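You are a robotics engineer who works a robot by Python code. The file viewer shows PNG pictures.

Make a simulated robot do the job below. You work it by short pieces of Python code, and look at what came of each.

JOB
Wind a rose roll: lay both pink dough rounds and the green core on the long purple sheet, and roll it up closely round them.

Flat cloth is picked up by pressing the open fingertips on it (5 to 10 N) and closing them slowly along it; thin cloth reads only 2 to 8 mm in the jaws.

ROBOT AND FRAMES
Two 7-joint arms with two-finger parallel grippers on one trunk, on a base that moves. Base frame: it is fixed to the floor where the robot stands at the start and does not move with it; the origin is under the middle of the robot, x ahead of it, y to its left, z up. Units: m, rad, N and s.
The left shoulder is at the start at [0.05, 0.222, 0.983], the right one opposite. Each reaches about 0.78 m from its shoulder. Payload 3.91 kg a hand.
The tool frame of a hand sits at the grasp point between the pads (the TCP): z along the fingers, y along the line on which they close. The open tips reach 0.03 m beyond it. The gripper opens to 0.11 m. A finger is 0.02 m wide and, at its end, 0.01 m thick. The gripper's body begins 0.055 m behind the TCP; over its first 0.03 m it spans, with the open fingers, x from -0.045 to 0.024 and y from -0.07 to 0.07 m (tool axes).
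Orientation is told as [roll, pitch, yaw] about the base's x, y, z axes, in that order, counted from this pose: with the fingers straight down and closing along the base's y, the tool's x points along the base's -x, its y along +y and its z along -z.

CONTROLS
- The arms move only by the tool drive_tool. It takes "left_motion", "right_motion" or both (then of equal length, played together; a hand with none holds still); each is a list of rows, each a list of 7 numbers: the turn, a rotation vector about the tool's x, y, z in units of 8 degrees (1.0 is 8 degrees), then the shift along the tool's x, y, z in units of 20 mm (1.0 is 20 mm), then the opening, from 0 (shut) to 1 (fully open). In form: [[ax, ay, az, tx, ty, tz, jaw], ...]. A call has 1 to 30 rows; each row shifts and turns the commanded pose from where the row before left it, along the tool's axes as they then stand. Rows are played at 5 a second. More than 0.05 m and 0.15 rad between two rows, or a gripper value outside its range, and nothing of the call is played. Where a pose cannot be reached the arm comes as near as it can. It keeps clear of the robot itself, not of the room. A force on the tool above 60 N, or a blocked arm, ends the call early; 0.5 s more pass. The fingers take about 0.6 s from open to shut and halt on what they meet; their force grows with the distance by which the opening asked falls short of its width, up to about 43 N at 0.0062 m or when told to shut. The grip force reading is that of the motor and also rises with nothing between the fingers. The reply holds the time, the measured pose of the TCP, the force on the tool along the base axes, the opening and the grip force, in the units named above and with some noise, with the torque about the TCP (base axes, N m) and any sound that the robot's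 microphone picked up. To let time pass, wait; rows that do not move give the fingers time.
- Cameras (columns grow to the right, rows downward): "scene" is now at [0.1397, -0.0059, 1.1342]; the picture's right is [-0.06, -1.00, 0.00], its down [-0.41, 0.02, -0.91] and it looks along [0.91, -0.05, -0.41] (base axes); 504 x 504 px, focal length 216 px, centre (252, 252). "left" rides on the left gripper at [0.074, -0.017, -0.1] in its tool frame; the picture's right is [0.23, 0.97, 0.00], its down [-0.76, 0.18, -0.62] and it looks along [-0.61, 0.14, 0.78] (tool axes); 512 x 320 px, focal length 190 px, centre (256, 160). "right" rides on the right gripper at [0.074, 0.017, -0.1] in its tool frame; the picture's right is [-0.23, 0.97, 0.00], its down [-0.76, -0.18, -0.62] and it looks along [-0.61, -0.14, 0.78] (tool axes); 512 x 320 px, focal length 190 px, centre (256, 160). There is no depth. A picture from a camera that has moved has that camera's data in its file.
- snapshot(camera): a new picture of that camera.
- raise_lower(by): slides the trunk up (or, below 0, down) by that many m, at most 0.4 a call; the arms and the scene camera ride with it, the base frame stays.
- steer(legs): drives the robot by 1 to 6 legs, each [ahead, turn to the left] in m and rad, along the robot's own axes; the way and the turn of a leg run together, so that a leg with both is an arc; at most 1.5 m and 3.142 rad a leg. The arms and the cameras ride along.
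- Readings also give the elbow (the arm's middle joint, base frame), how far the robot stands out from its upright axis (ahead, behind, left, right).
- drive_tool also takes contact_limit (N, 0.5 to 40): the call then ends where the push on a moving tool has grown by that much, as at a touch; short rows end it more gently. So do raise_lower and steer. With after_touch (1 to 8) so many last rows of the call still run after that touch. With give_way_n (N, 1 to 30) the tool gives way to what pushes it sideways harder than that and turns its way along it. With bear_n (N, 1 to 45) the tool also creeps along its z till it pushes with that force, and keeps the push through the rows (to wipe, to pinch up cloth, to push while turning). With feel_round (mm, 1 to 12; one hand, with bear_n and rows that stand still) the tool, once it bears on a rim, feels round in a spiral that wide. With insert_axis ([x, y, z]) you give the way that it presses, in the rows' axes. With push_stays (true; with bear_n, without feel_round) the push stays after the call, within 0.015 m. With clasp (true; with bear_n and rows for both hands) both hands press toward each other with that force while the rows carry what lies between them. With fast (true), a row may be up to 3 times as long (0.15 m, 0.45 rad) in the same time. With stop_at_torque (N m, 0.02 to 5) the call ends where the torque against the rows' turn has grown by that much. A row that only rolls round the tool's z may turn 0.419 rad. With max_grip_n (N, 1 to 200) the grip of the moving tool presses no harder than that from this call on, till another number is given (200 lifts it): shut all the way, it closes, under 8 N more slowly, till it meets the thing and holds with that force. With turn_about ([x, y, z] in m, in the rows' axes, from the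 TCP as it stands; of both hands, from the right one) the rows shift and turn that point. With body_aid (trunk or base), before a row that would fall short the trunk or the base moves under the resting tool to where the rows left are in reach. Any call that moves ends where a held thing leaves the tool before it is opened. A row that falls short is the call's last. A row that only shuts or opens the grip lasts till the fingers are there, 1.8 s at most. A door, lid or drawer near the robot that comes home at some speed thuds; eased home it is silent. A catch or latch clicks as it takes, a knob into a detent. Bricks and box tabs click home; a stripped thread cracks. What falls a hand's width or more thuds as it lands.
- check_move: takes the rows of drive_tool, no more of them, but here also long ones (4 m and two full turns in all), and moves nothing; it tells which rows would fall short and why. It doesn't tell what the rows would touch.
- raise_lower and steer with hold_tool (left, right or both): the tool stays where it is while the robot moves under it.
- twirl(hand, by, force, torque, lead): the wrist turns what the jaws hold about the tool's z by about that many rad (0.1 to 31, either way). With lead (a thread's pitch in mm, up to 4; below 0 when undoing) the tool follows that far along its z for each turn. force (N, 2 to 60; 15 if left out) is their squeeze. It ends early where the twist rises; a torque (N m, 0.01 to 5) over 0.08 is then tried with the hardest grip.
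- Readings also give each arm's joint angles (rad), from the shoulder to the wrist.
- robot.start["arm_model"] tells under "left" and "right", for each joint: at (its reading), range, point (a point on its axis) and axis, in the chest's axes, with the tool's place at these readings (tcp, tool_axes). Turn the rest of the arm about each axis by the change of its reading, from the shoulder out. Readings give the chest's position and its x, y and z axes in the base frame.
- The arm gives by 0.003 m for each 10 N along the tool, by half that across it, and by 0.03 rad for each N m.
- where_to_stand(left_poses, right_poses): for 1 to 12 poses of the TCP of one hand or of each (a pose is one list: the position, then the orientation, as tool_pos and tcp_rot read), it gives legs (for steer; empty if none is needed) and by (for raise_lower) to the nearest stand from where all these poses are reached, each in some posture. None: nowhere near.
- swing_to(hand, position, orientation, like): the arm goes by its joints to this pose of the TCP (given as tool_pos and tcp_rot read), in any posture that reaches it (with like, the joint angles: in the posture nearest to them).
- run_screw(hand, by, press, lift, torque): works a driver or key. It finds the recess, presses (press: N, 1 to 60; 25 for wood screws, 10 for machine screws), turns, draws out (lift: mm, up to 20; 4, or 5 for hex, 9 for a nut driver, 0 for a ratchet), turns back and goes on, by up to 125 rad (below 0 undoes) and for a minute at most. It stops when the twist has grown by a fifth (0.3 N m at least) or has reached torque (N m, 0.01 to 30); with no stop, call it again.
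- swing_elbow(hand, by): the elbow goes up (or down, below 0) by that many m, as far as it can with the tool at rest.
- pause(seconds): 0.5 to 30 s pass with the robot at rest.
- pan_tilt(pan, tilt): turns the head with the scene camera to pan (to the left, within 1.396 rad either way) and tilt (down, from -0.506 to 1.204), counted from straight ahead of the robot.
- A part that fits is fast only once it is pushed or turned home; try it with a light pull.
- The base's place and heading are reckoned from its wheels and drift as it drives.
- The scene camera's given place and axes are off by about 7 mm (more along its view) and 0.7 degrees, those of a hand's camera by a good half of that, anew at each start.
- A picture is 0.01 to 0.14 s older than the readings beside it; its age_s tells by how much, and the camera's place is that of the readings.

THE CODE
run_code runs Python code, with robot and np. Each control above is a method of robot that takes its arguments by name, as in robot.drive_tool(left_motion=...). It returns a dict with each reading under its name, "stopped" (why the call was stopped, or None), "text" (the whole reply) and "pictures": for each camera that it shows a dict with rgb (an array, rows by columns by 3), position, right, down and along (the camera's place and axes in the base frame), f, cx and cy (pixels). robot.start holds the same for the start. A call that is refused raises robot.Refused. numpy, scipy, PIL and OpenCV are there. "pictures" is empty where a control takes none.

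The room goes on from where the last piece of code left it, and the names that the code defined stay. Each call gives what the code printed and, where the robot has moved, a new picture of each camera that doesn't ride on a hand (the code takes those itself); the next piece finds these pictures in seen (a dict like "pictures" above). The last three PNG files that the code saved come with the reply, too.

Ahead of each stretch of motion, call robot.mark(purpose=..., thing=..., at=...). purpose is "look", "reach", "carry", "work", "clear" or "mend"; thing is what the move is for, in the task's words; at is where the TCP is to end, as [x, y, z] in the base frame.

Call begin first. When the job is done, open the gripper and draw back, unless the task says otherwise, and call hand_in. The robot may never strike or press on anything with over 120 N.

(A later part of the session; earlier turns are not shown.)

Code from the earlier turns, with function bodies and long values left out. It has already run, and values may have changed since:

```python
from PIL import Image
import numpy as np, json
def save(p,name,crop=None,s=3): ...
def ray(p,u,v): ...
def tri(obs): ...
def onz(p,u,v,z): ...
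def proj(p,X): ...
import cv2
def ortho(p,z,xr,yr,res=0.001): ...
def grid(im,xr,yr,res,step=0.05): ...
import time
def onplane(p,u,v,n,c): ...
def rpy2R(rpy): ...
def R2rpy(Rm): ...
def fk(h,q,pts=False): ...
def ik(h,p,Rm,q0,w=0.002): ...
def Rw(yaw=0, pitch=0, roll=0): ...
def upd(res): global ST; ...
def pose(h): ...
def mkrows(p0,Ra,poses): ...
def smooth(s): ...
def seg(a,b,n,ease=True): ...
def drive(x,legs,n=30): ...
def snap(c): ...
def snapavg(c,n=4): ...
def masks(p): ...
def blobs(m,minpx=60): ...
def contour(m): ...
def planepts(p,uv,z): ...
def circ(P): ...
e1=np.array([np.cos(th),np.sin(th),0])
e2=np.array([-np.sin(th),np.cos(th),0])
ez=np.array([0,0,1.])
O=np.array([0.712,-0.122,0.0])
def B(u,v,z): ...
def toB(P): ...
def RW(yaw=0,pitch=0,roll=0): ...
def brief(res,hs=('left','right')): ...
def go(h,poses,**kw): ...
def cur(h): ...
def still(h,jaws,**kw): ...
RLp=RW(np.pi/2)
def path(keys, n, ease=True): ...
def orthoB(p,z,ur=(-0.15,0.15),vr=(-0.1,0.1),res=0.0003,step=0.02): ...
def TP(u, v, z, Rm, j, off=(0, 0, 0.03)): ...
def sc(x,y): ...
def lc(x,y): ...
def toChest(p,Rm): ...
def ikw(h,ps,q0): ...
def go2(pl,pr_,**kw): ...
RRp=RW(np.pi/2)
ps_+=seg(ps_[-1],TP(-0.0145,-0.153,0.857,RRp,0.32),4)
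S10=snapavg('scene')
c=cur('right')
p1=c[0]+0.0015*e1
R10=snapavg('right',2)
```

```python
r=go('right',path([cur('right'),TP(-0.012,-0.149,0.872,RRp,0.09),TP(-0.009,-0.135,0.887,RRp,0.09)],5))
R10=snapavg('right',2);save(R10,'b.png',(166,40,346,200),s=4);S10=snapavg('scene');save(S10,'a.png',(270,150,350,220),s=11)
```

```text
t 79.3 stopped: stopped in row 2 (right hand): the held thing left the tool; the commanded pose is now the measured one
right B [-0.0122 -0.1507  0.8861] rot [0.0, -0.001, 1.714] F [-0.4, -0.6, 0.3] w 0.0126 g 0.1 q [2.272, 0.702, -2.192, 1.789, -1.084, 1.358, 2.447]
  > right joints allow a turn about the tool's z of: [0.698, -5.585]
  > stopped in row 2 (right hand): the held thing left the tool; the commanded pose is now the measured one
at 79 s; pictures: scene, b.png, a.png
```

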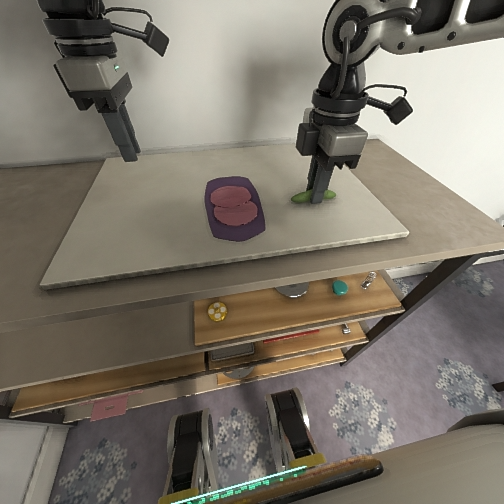

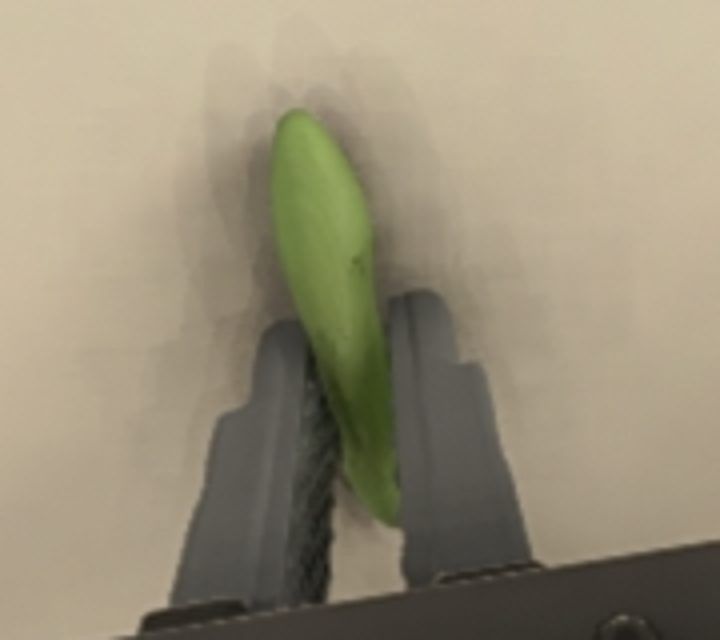

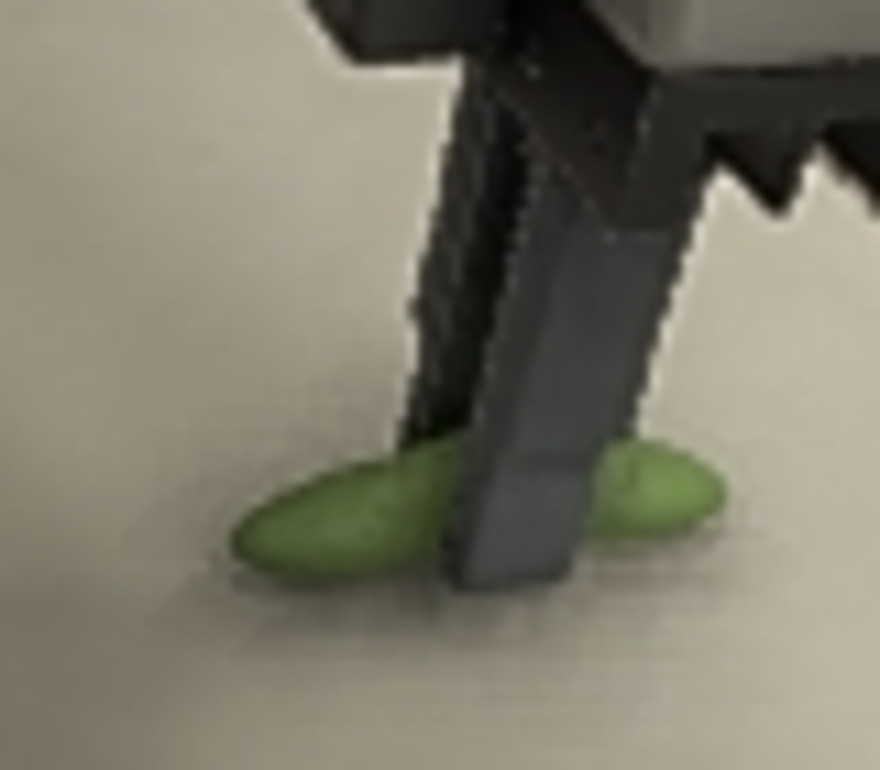

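```python
robot.mark(purpose='carry',thing='green core',at=[float(x) for x in B(0.019,0.0,0.892)])
c=cur('right');c=(c[0],c[1],0.0)
r=go('right',[c]*3+path([c,TP(-0.012,-0.149,0.872,RRp,0.0),TP(-0.009,-0.135,0.887,RRp,0.0)],5),max_grip_n=2)
R10=snapavg('right',2);save(R10,'b.png',(166,40,346,200),s=4);S10=snapavg('scene');save(S10,'a.png',(270,150,350,220),s=11)
```

```text
t 81.3 stopped: None
right B [-0.01   -0.1353  0.9148] rot [0.0, 0.001, 1.714] F [0.7, 0.2, -0.3] w 0.0 g 35.0 q [2.299, 0.649, -2.147, 1.731, -1.028, 1.417, 2.452]
  > right joints allow a turn about the tool's z of: [0.698, -5.585]
at 81 s; pictures: scene, b.png, a.png
```

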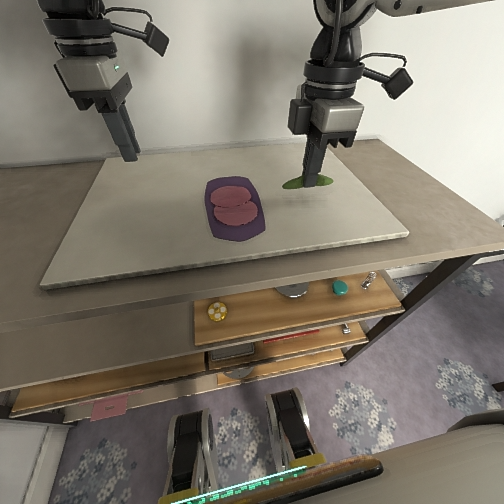

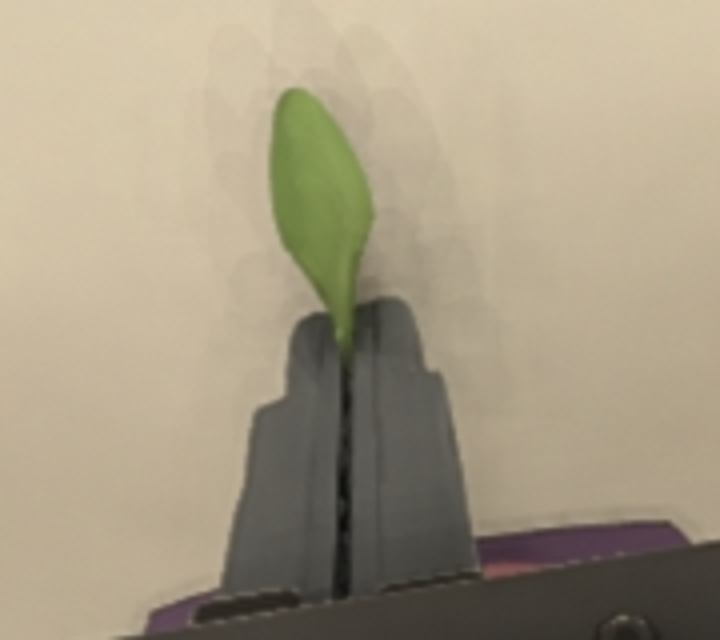

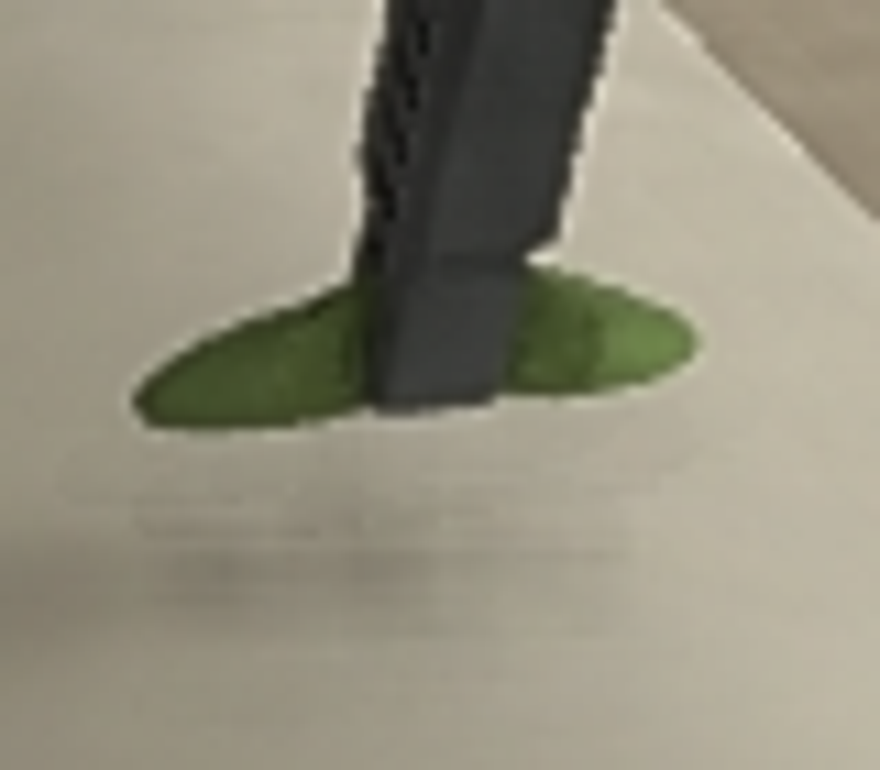

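```python
ps_=path([cur('right'),TP(0.004,-0.07,0.897,RRp,0),TP(0.018,-0.004,0.882,RRp,0),TP(0.019,0.0,0.862,RRp,0)],10)
k=ps_[-1]
r=go('right',ps_+[(k[0],k[1],0.12),(k[0],k[1],0.25),(k[0],k[1],0.3),(k[0],k[1],0.3)])
time.sleep(1.5)
R10=snapavg('right');save(R10,'b.png',(146,30,366,200),s=5);S10=snapavg('scene');save(S10,'a.png',(180,150,290,250),s=9)
Image.fromarray(orthoB(R10,0.866,(-0.04,0.08),(-0.08,0.07),0.00015,0.01)).save('c.png')
```

```text
t 84.5 stopped: None
right B [ 0.0197 -0.0001  0.8928] rot [0.002, 0.001, 1.714] F [-0.7, 0.5, 0.8] w 0.0333 g 0.0 q [2.142, 0.239, -2.056, 1.443, -0.965, 1.361, 2.58]
  > right joints allow a turn about the tool's z of: [0.698, -5.585]
at 85 s; pictures: scene, b.png, a.png, c.png
```

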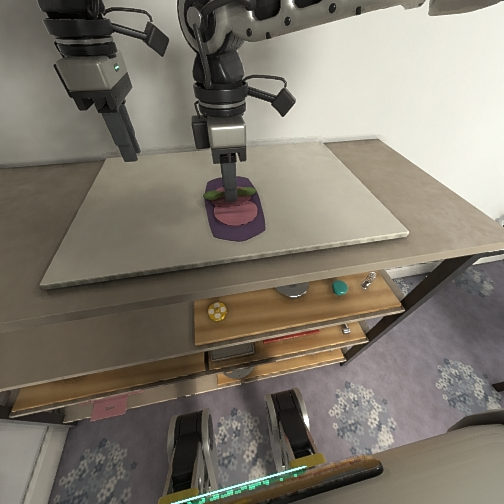

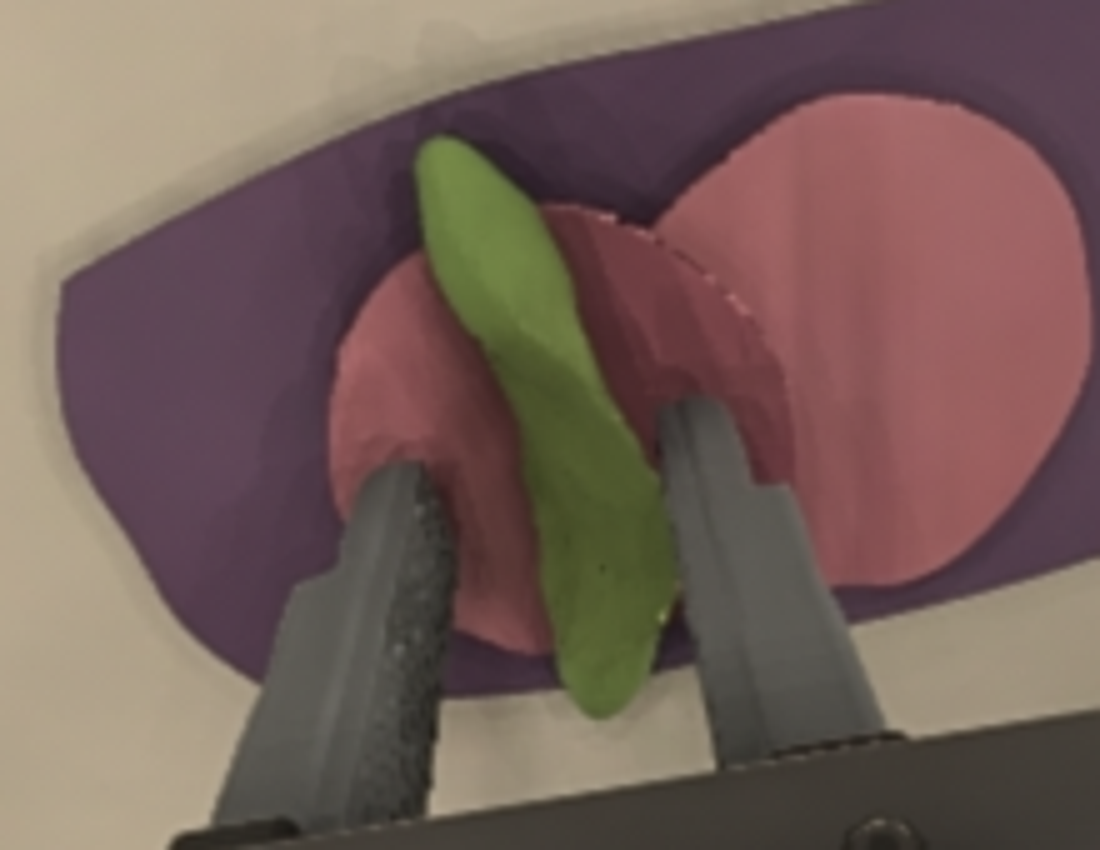

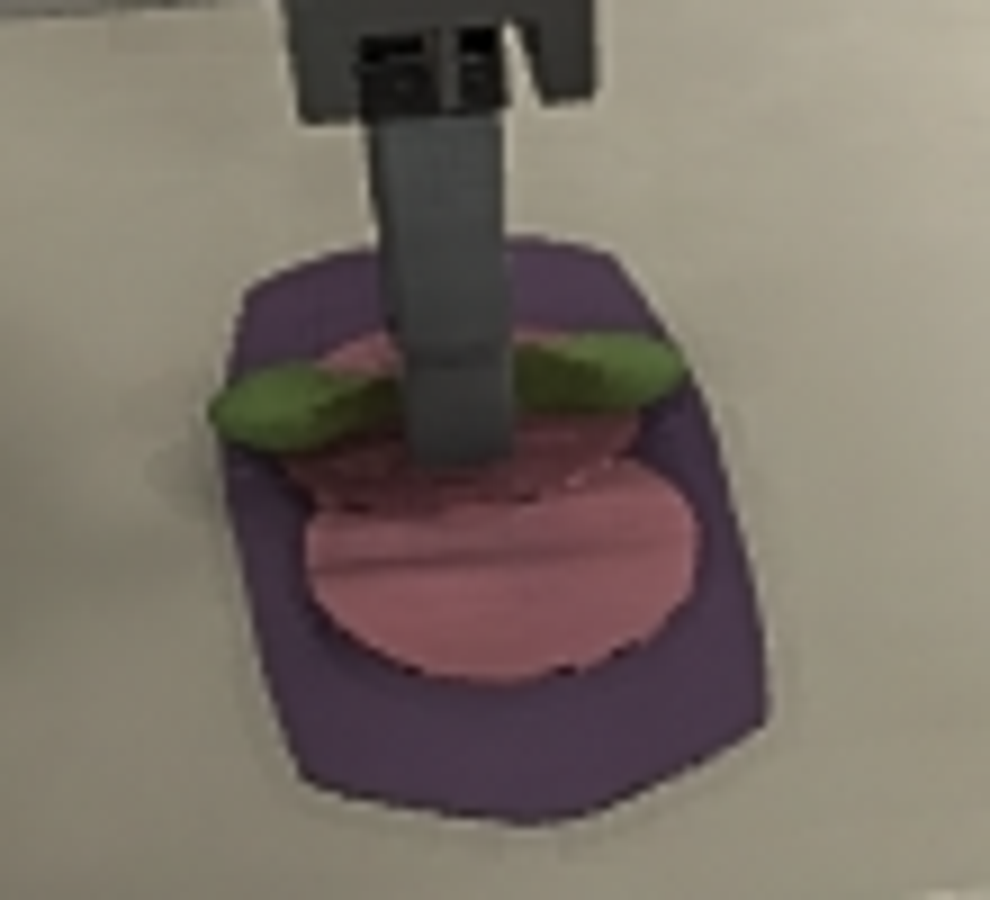

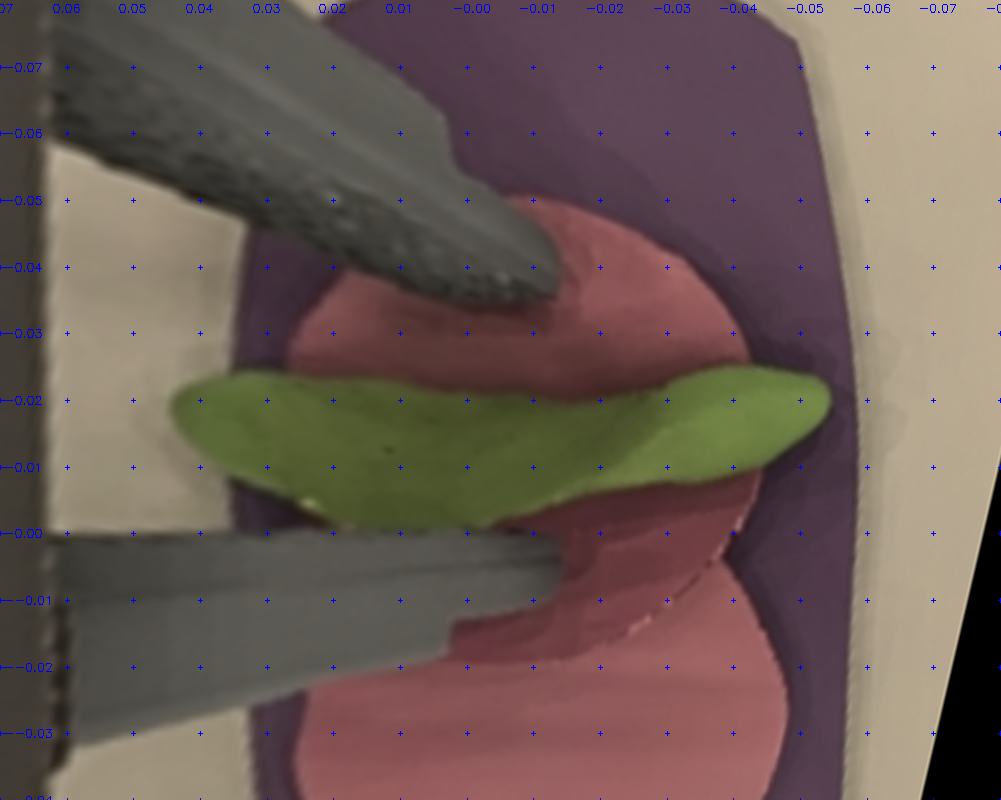

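```python
robot.mark(purpose='mend',thing='green core',at=[float(x) for x in B(0.012,0.0,0.891)])
r=go('right',seg(cur('right'),TP(0.012,0.0,0.863,RRp,0.46),4))
time.sleep(1.5)
R10=snapavg('right');save(R10,'b.png',(146,30,366,200),s=5);S10=snapavg('scene');save(S10,'a.png',(180,150,290,250),s=9)
Image.fromarray(orthoB(R10,0.866,(-0.04,0.08),(-0.08,0.07),0.00015,0.01)).save('c.png')
```

```text
t 85.7 stopped: None
right B [ 0.0107 -0.0009  0.8946] rot [0.002, 0.001, 1.714] F [-1.3, -0.3, -0.1] w 0.0506 g 0.1 q [2.154, 0.251, -2.054, 1.482, -0.965, 1.353, 2.602]
  > right joints allow a turn about the tool's z of: [0.698, -5.76]
at 86 s; pictures: scene, b.png, a.png, c.png
```

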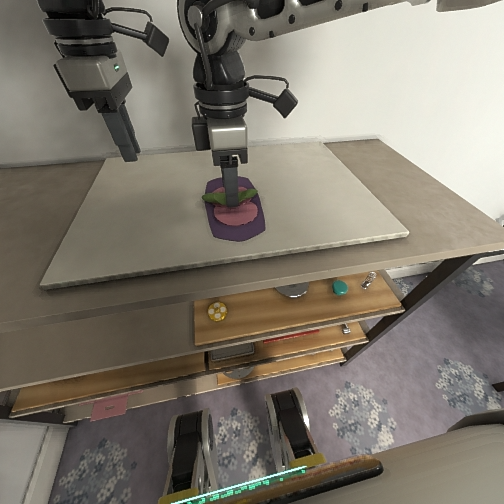

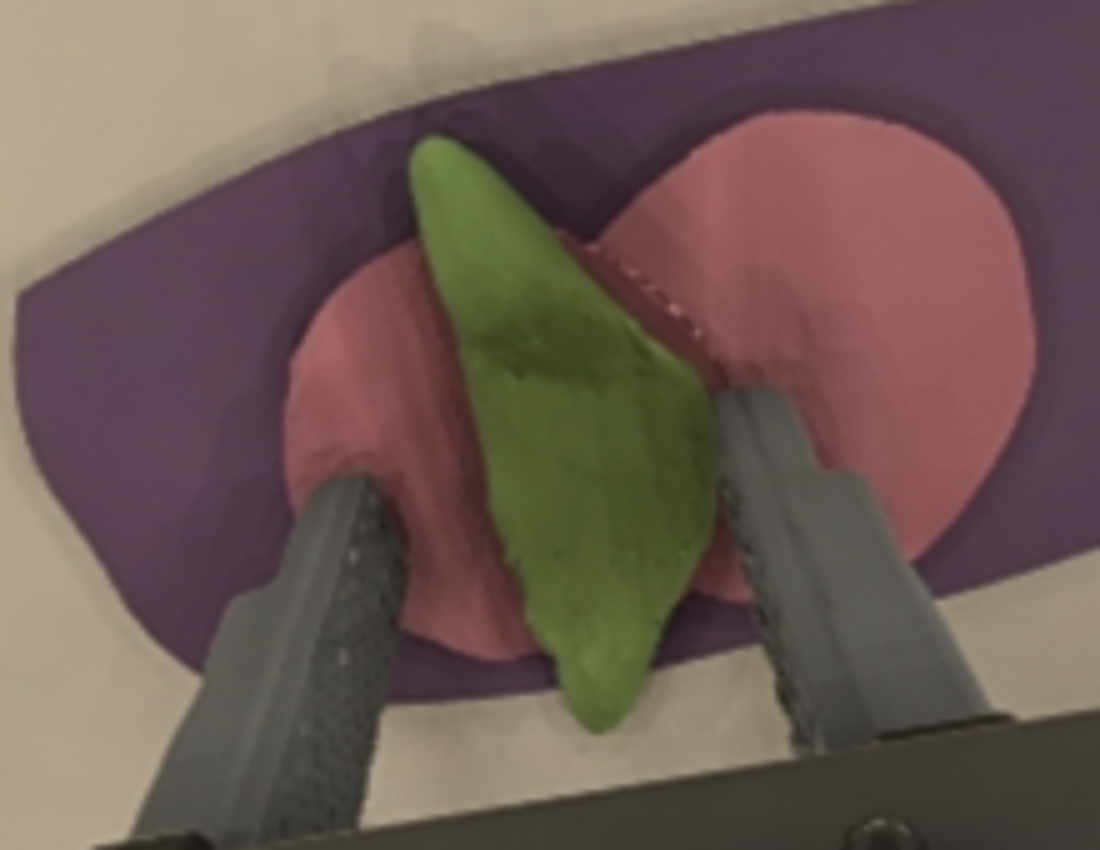

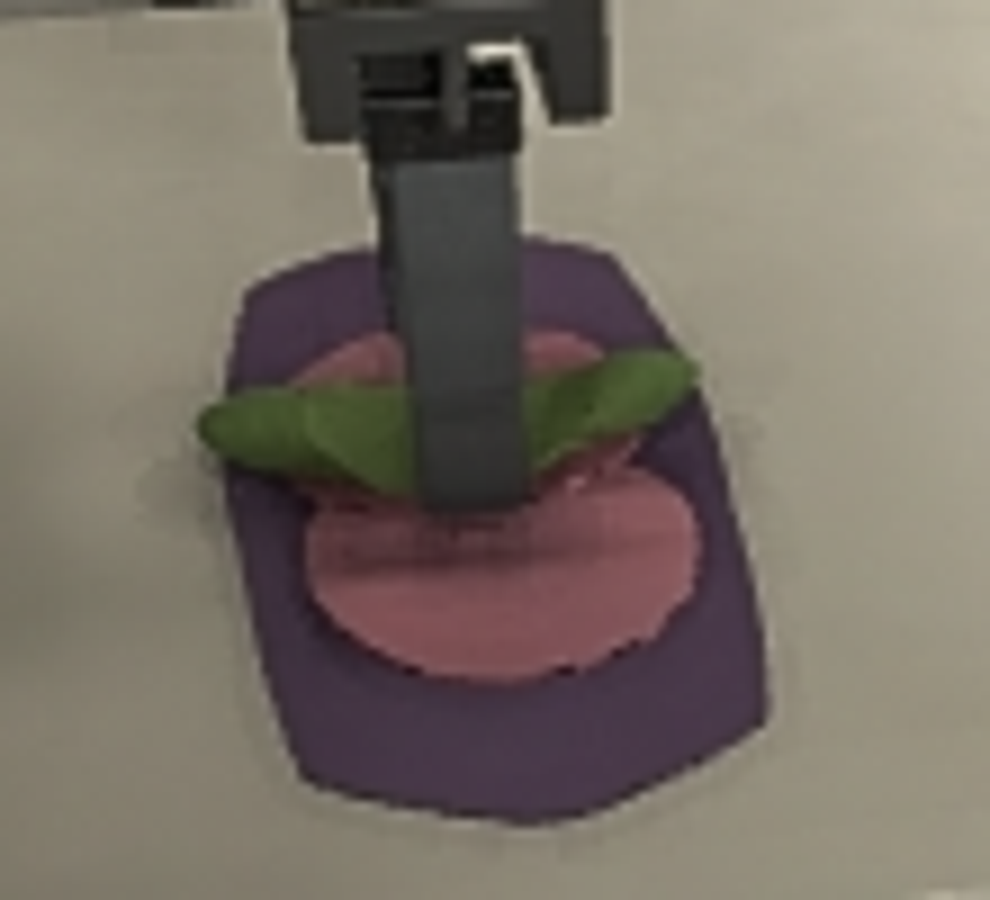

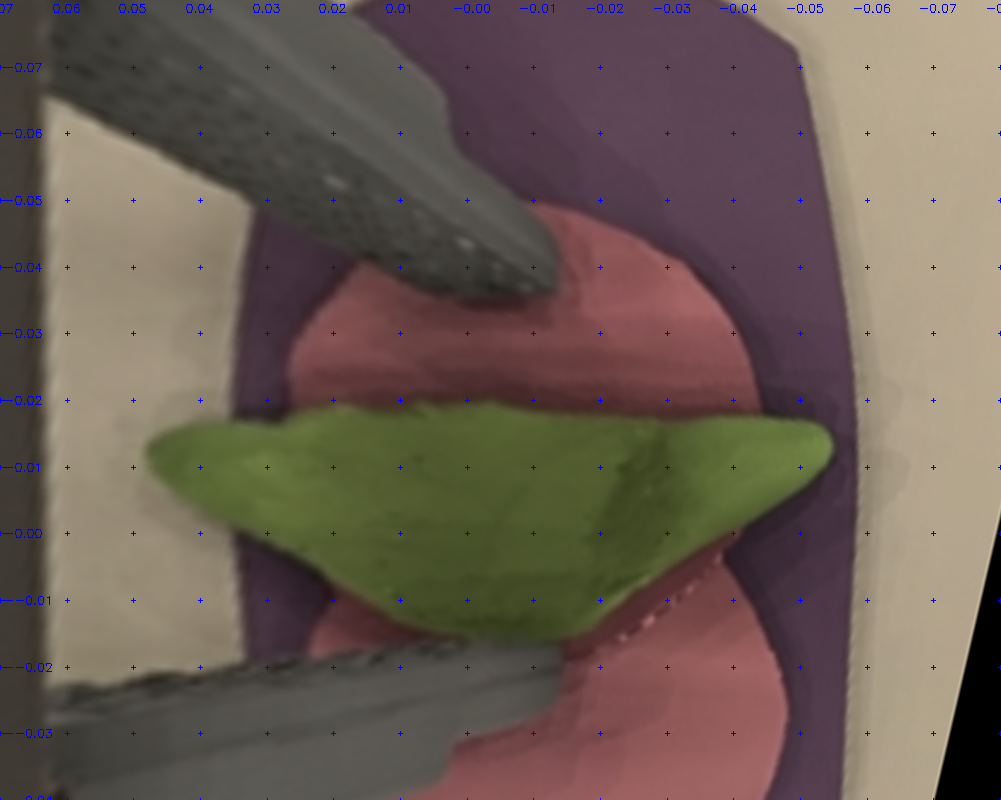

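```python
ps_=[TP(0.009,0.0,0.8625,RRp,0.44)]
for w in np.linspace(0.044,0.014,9):
    near=-0.0155+(0.0055+0.0155)*(0.048-w)/(0.048-0.014)
    uc=min(near+w/2,0.0125) if w>0.03 else near+w/2
    ps_.append(TP(uc,0.0,0.862,RRp,w/0.11))
r=go('right',ps_+[ps_[-1]]*2,max_grip_n=200)
R10=snapavg('right');save(R10,'b.png',(146,30,366,200),s=5);S10=snapavg('scene');save(S10,'a.png',(180,150,290,250),s=9)
Image.fromarray(orthoB(R10,0.866,(-0.04,0.08),(-0.08,0.07),0.00015,0.01)).save('c.png')
```

```text
t 89.8 stopped: None
right B [0.0118 0.0014 0.8929] rot [-0.008, 0.004, 1.713] F [-0.5, -0.3, 1.2] w 0.0127 g 2.0 q [2.154, 0.248, -2.056, 1.487, -0.974, 1.342, 2.609]
  > right joints allow a turn about the tool's z of: [0.698, -5.76]
at 90 s; pictures: scene, b.png, a.png, c.png
```

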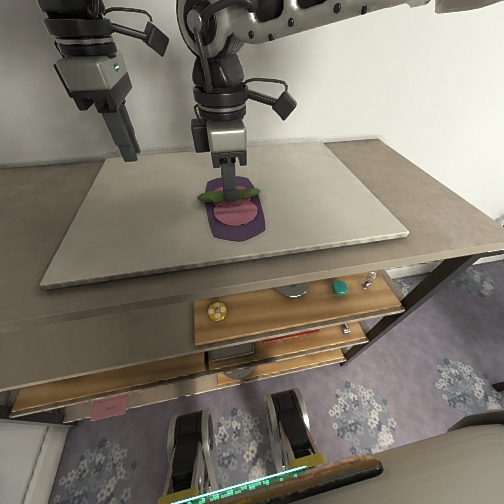

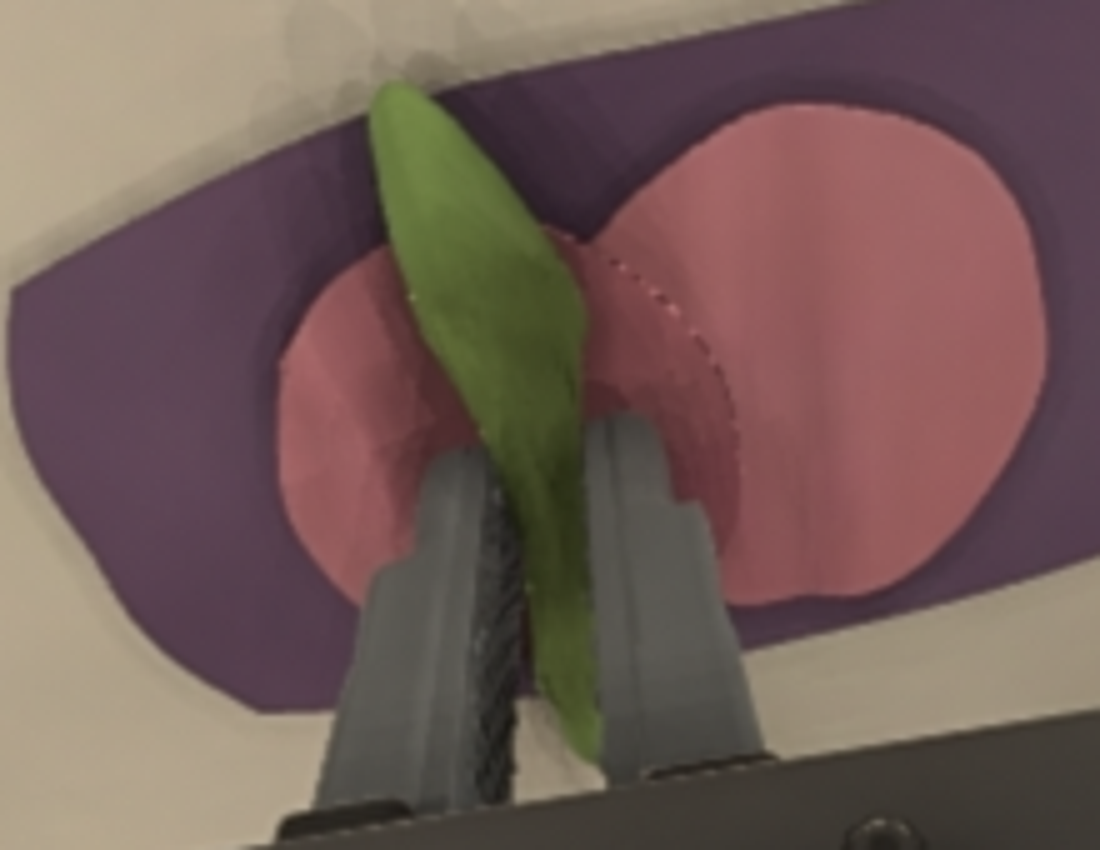

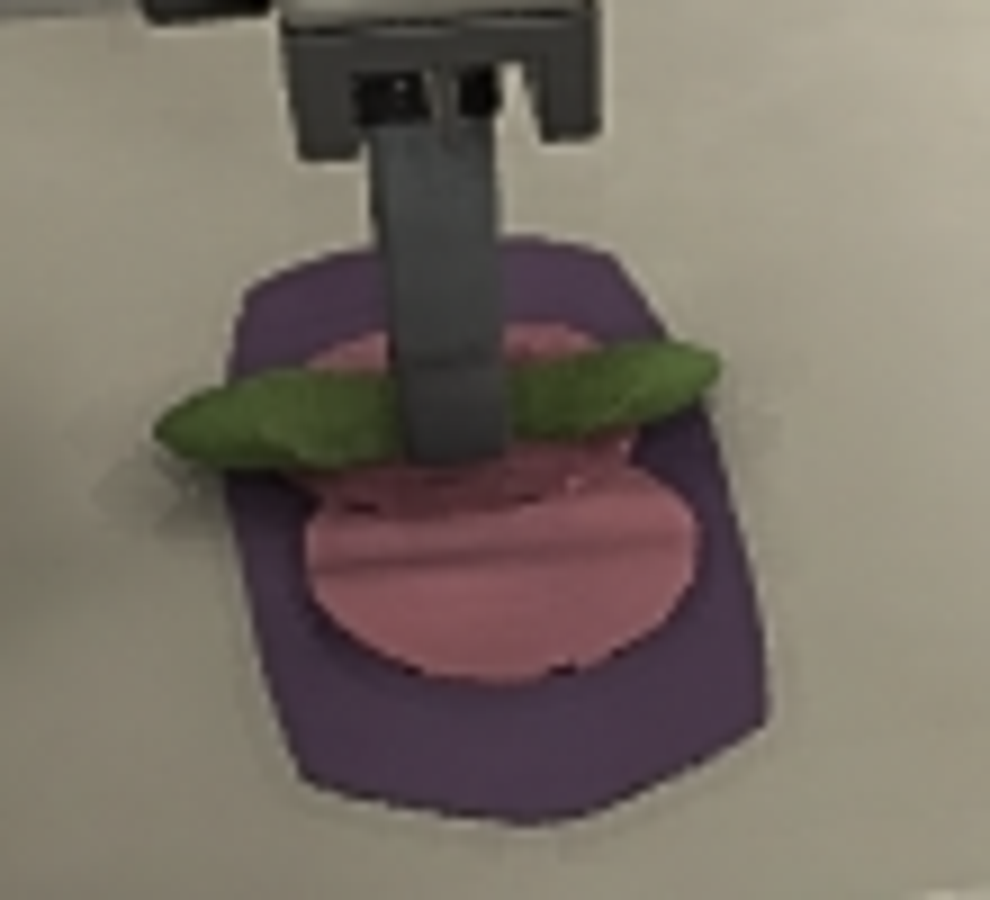

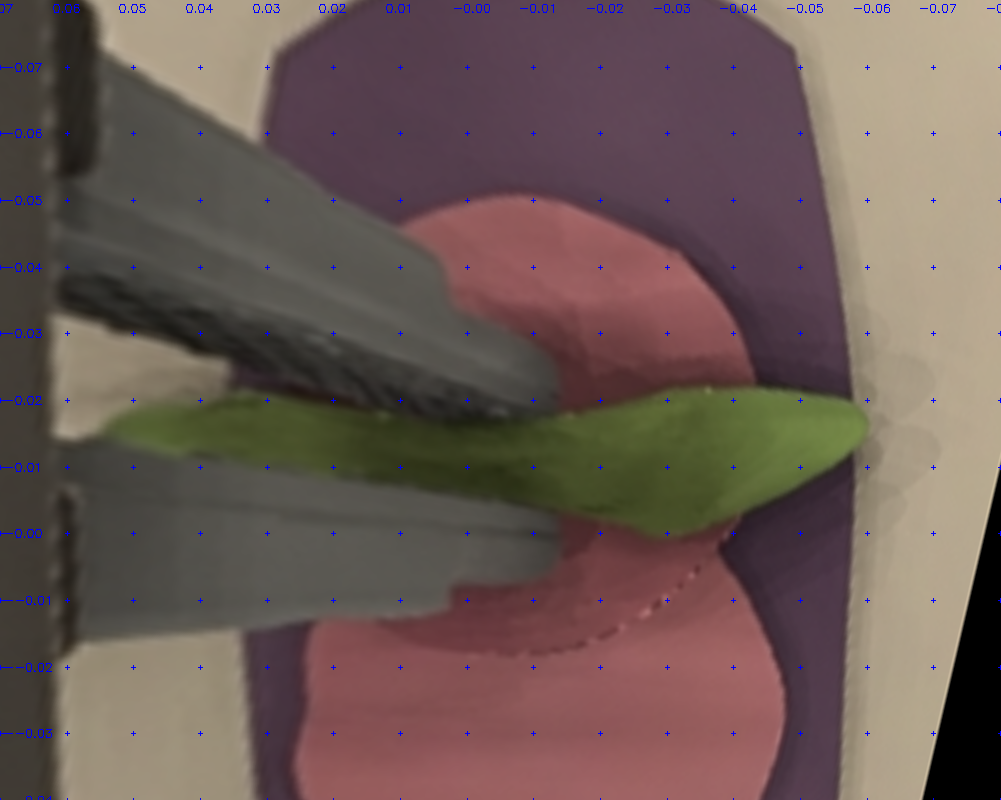

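```python
robot.mark(purpose='clear',thing='green core',at=[float(x) for x in B(0.012,0.0,0.918)])
c=cur('right')
ps_=[(c[0],c[1],0.22),(c[0],c[1],0.32)]
ps_+=seg(ps_[-1],TP(0.012,0.0,0.888,RRp,0.6),4)
r=go('right',ps_)
time.sleep(1.5)
R10=snapavg('right');save(R10,'b.png',(146,20,366,200),s=5);S10=snapavg('scene');save(S10,'a.png',(180,150,290,250),s=9)
Image.fromarray(orthoB(R10,0.866,(-0.04,0.08),(-0.08,0.07),0.00015,0.01)).save('c.png')
```

```text
t 96.4 stopped: None
right B [ 0.0107 -0.0009  0.9183] rot [0.002, -0.006, 1.714] F [-0.9, 0.8, 0.1] w 0.0667 g 0.0 q [2.196, 0.251, -2.047, 1.452, -0.923, 1.391, 2.573]
  > right joints allow a turn about the tool's z of: [0.698, -5.76]
at 96 s; pictures: scene, b.png, a.png, c.png
```

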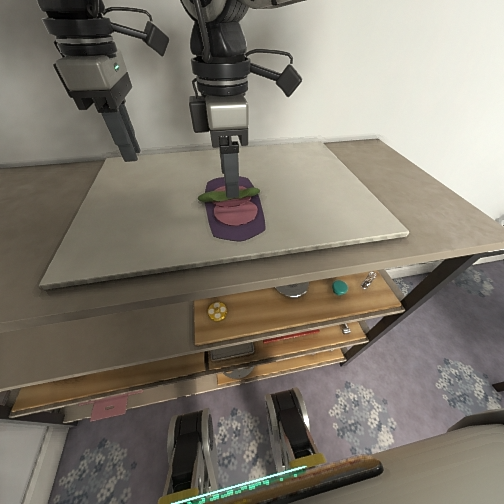

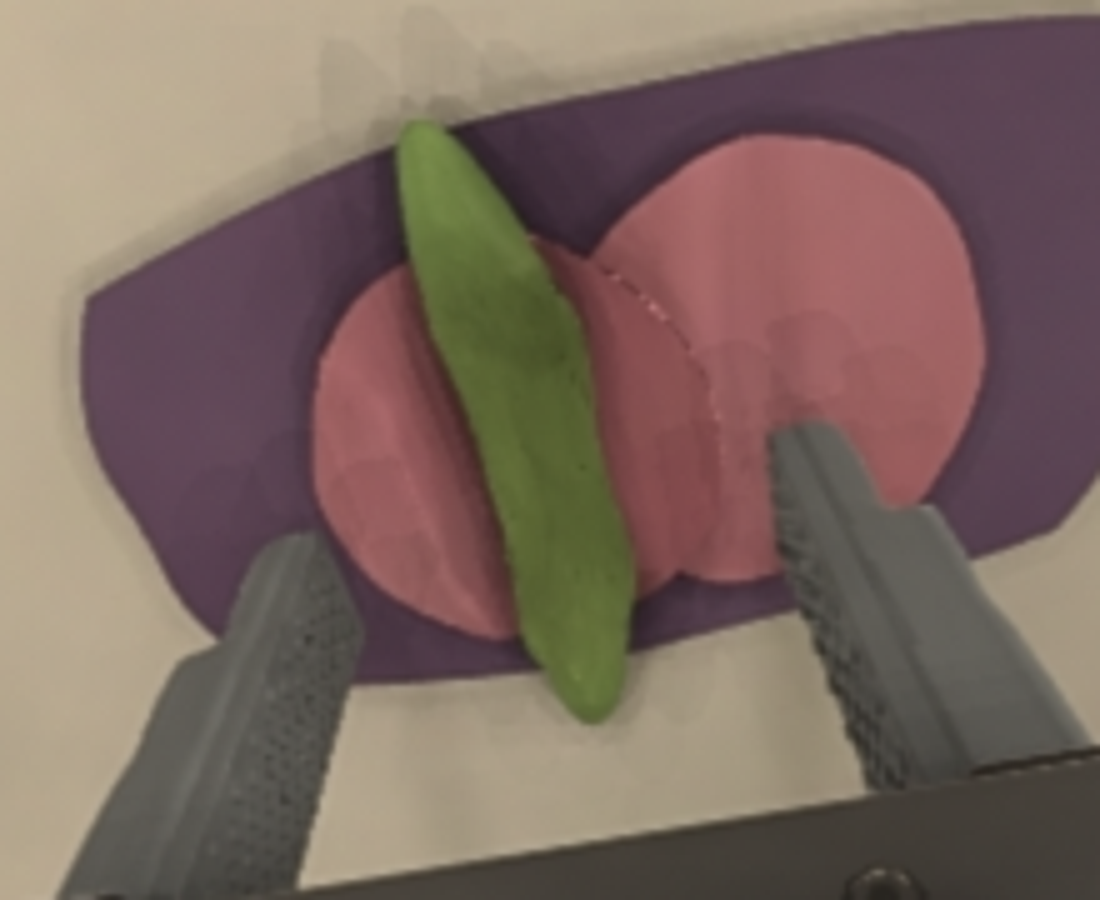

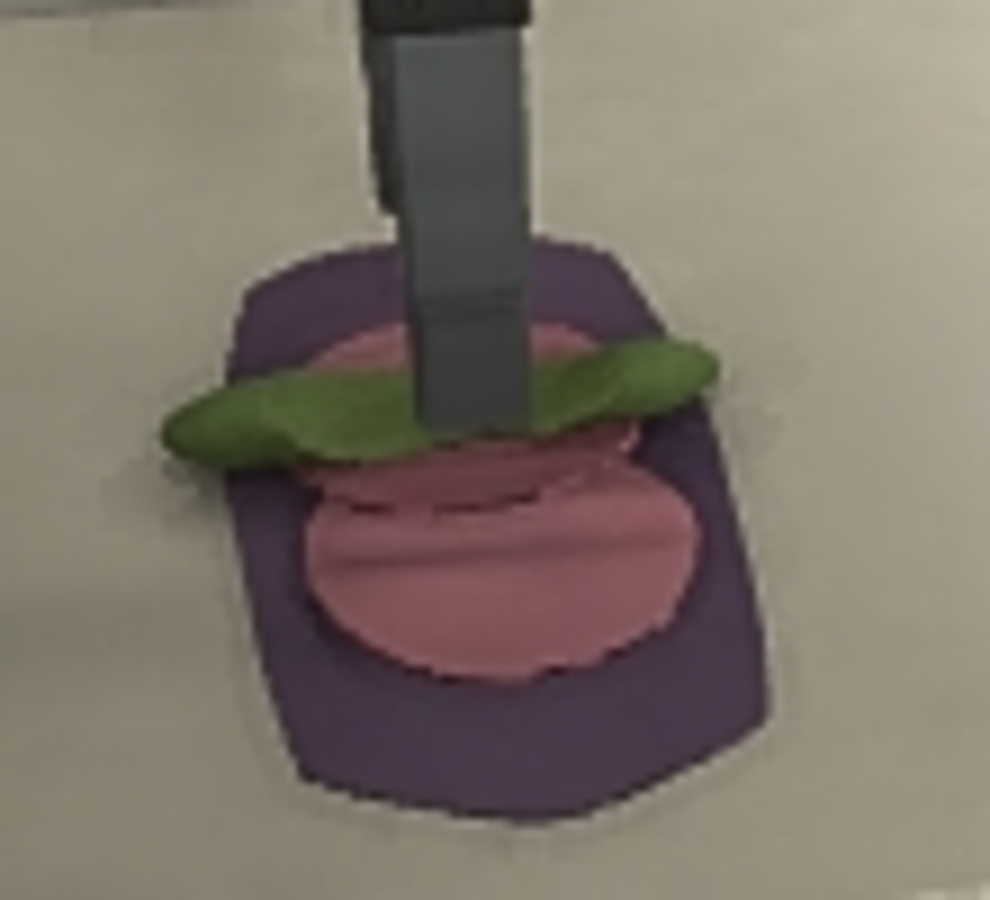

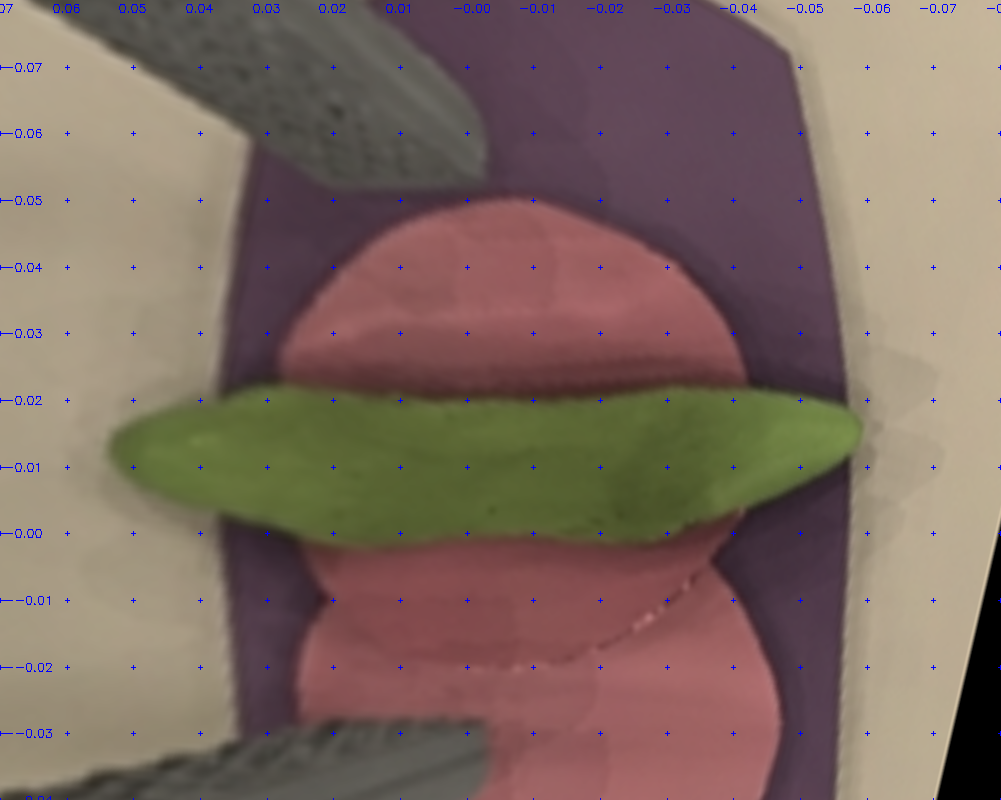

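```python
RRo=RW(np.pi/2,0,0.7)
pr_=path([cur('right'),TP(0.011,-0.045,0.90,RW(np.pi/2,0,0.3),0.62),TP(0.01,-0.10,0.893,RRo,0.65)],8);pr_+=[pr_[-1]]*5
cl=cur('left')
pl_=[cl]*2+path([cl,TP(0.078,0.07,0.905,RLp,0.2),TP(0.078,0.008,0.88,RLp,0.2),TP(0.078,0.0,0.863,RLp,0.2)],11)
print(robot.check_move(left_motion=mkrows(*pose('left'),pl_),right_motion=mkrows(*pose('right'),pr_))['text'])
robot.mark(purpose='reach',thing='far end of the purple sheet',at=[float(x) for x in B(0.078,0.0,0.886)])
r=go2(pl_,pr_)
R12=snapavg('right');save(R12,'b.png',(166,70,346,200),s=6);L12=snapavg('left');save(L12,'a.png',(156,20,456,200),s=4)
Image.fromarray(orthoB(L12,0.856,(-0.02,0.12),(-0.07,0.07),0.00015,0.01)).save('c.png')
```

```text
every row is in reach
t 99.5 stopped: None
left B [ 0.0793 -0.0003  0.8918] rot [0.002, 0.002, 1.712] F [-0.1, 0.2, 0.1] w 0.0219 g 0.0 q [1.965, -0.169, -2.04, 0.766, -0.916, 1.515, -0.763]
right B [ 0.0122 -0.1189  0.9159] rot [0.004, -0.698, 1.712] F [-0.3, 0.7, 0.1] w 0.0706 g 0.2 q [2.005, 0.946, -1.908, 1.665, -0.744, 1.154, 2.133]
  > left joints allow a turn about the tool's z of: [2.269, -3.84]
  > right joints allow a turn about the tool's z of: [1.222, -5.411]
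at 99 s; pictures: scene, b.png, a.png, c.png
```

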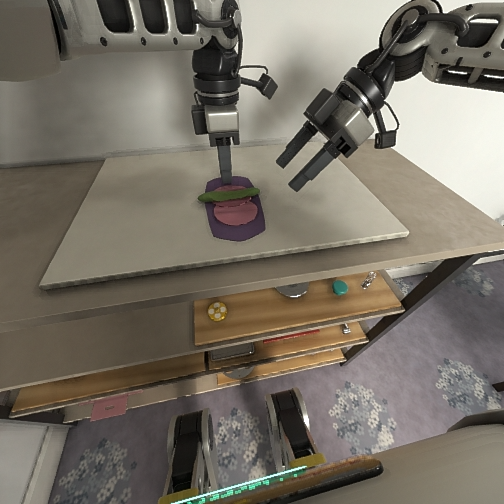

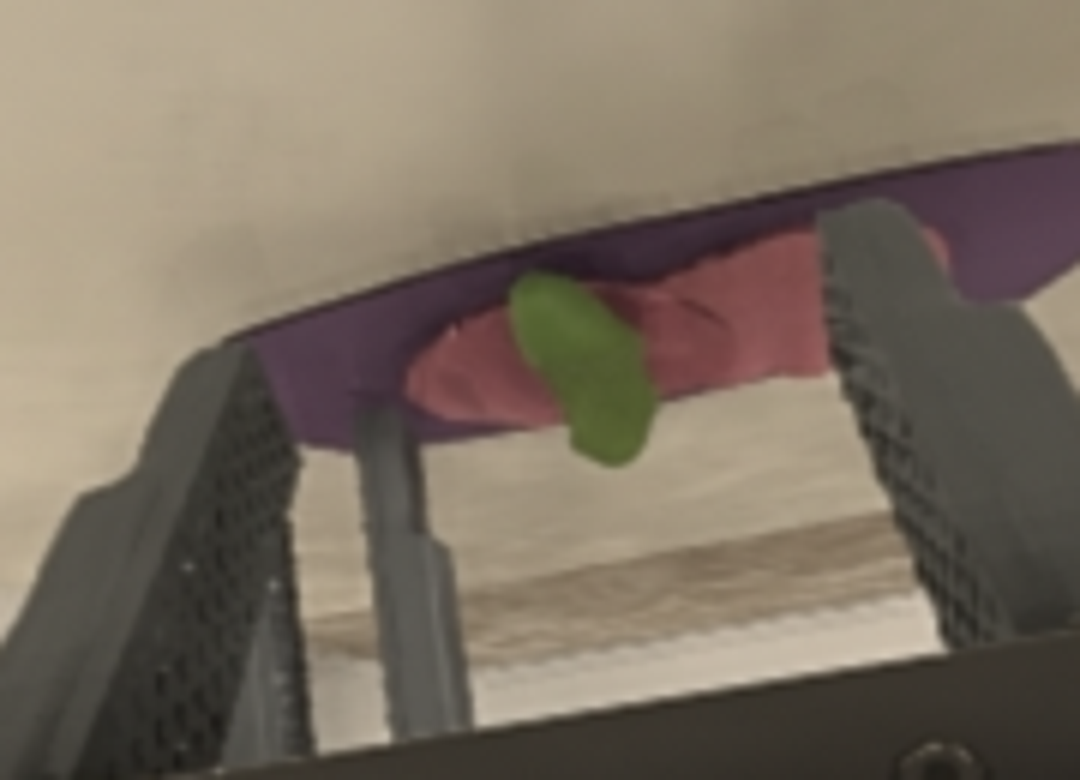

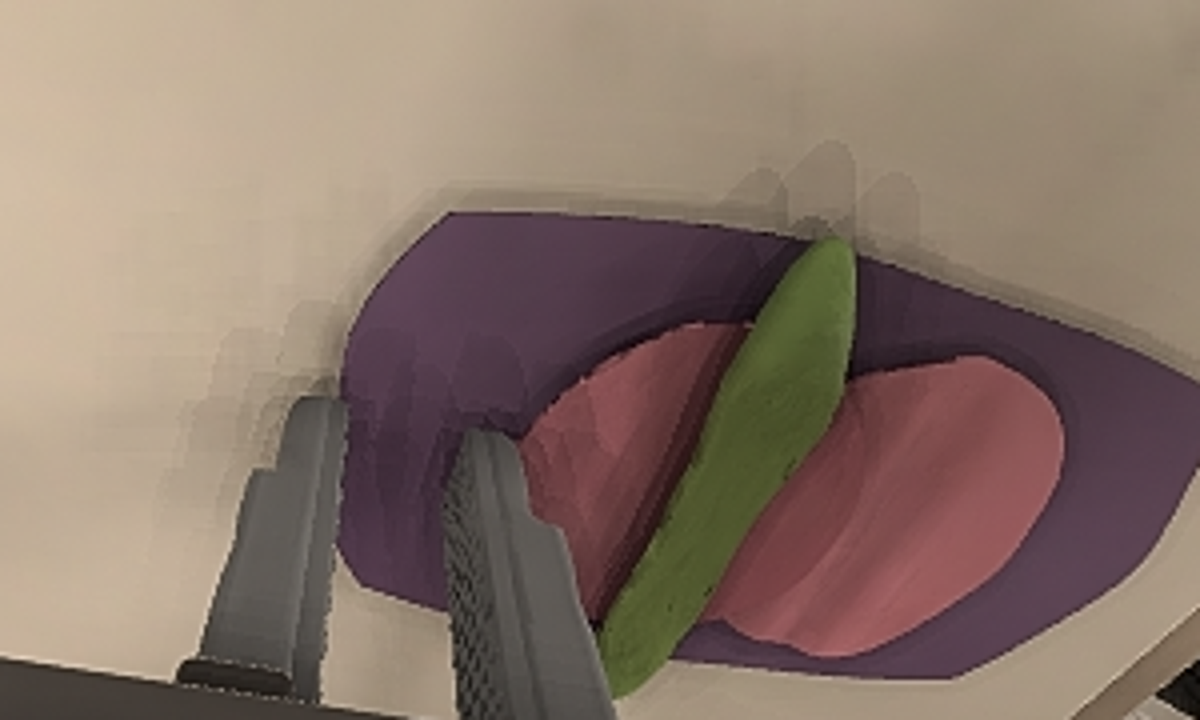

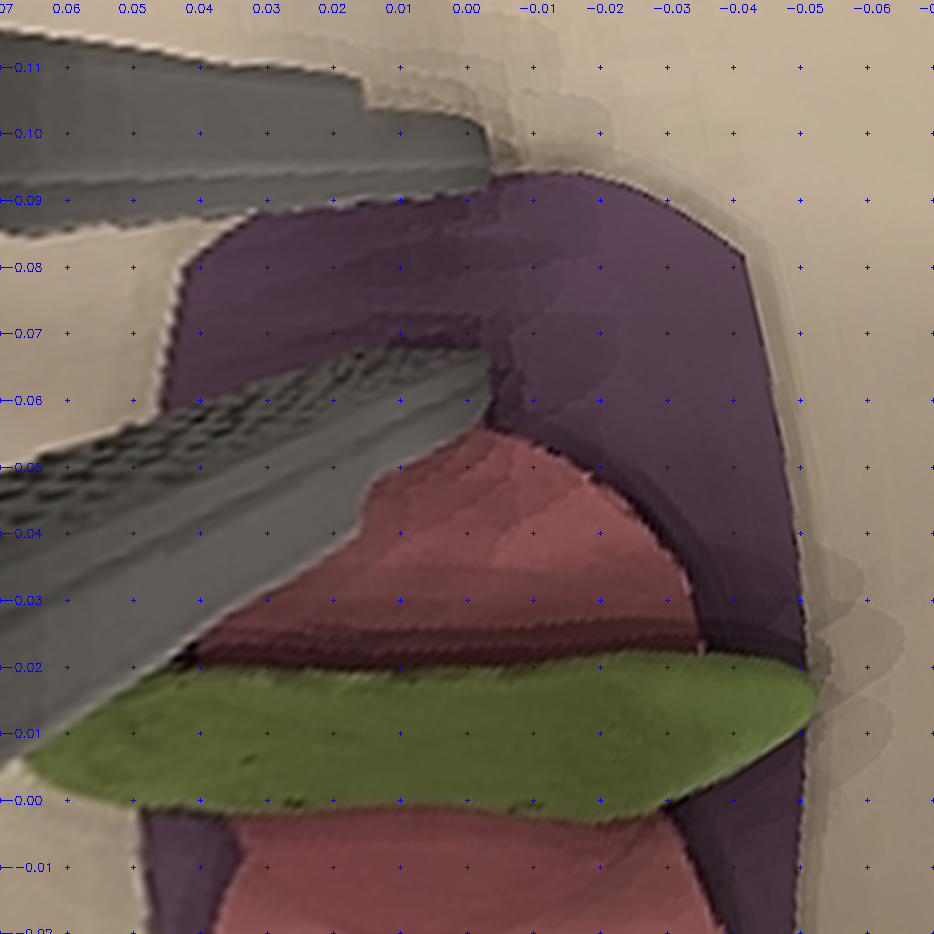

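```python
def sideB(p,v,ur=(-0.06,0.11),zr=(0.84,0.93),res=0.00016,step=0.01,gain=1.5):
    us=np.arange(ur[0],ur[1],res);zs=np.arange(zr[1],zr[0],-res)
    Z,U=np.meshgrid(zs,us,indexing='ij')
    P=O+U[...,None]*e1+v*e2+Z[...,None]*ez
    uv=proj(p,P).astype(np.float32)-0.5
    im=cv2.remap(np.asarray(p['rgb']).astype(np.uint8),uv[...,0],uv[...,1],cv2.INTER_CUBIC)
    im=np.clip(im.astype(float)*gain,0,255).astype(np.uint8)
    for z in np.arange(np.ceil(zr[0]/step)*step,zr[1],step):
        rr=int(round((zr[1]-z)/res));cv2.putText(im,f'{z:.2f}',(2,rr+4),0,0.4,(0,0,255),1)
        for u in np.arange(np.ceil(ur[0]/step)*step,ur[1],step):
            cv2.drawMarker(im,(int(round((u-ur[0])/res)),rr),(0,0,255),cv2.MARKER_CROSS,5,1)
    for u in np.arange(np.ceil(ur[0]/step)*step,ur[1],step):
        cv2.putText(im,f'{u:.2f}',(int(round((u-ur[0])/res))-15,12),0,0.4,(0,0,255),1)
    return im
robot.mark(purpose='work',thing='far end of the purple sheet',at=[float(x) for x in B(0.079,0.0,0.886)])
c=cur('left');tg=B(0.079,0.0,0.8875)
js=[0.2]*5+list(np.linspace(0.2,0,7)[1:])+[0,0]
r=go('left',[(tg,c[1],j) for j in js],bear_n=6,max_grip_n=10)
R12=snapavg('right');Image.fromarray(sideB(R12,-0.045)).save('b.png');L12=snapavg('left');save(L12,'a.png',(176,40,426,200),s=4.5)
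```

```text
t 102.8 stopped: None
left B [0.0777 0.0012 0.8862] rot [-0.005, 0.003, 1.717] F [-1.3, -0.4, 6.2] w 0.0 g 27.7 q [1.962, -0.159, -2.042, 0.792, -0.927, 1.491, -0.744]
  > left joints allow a turn about the tool's z of: [2.269, -3.84]
at 103 s; pictures: scene, b.png, a.png
```

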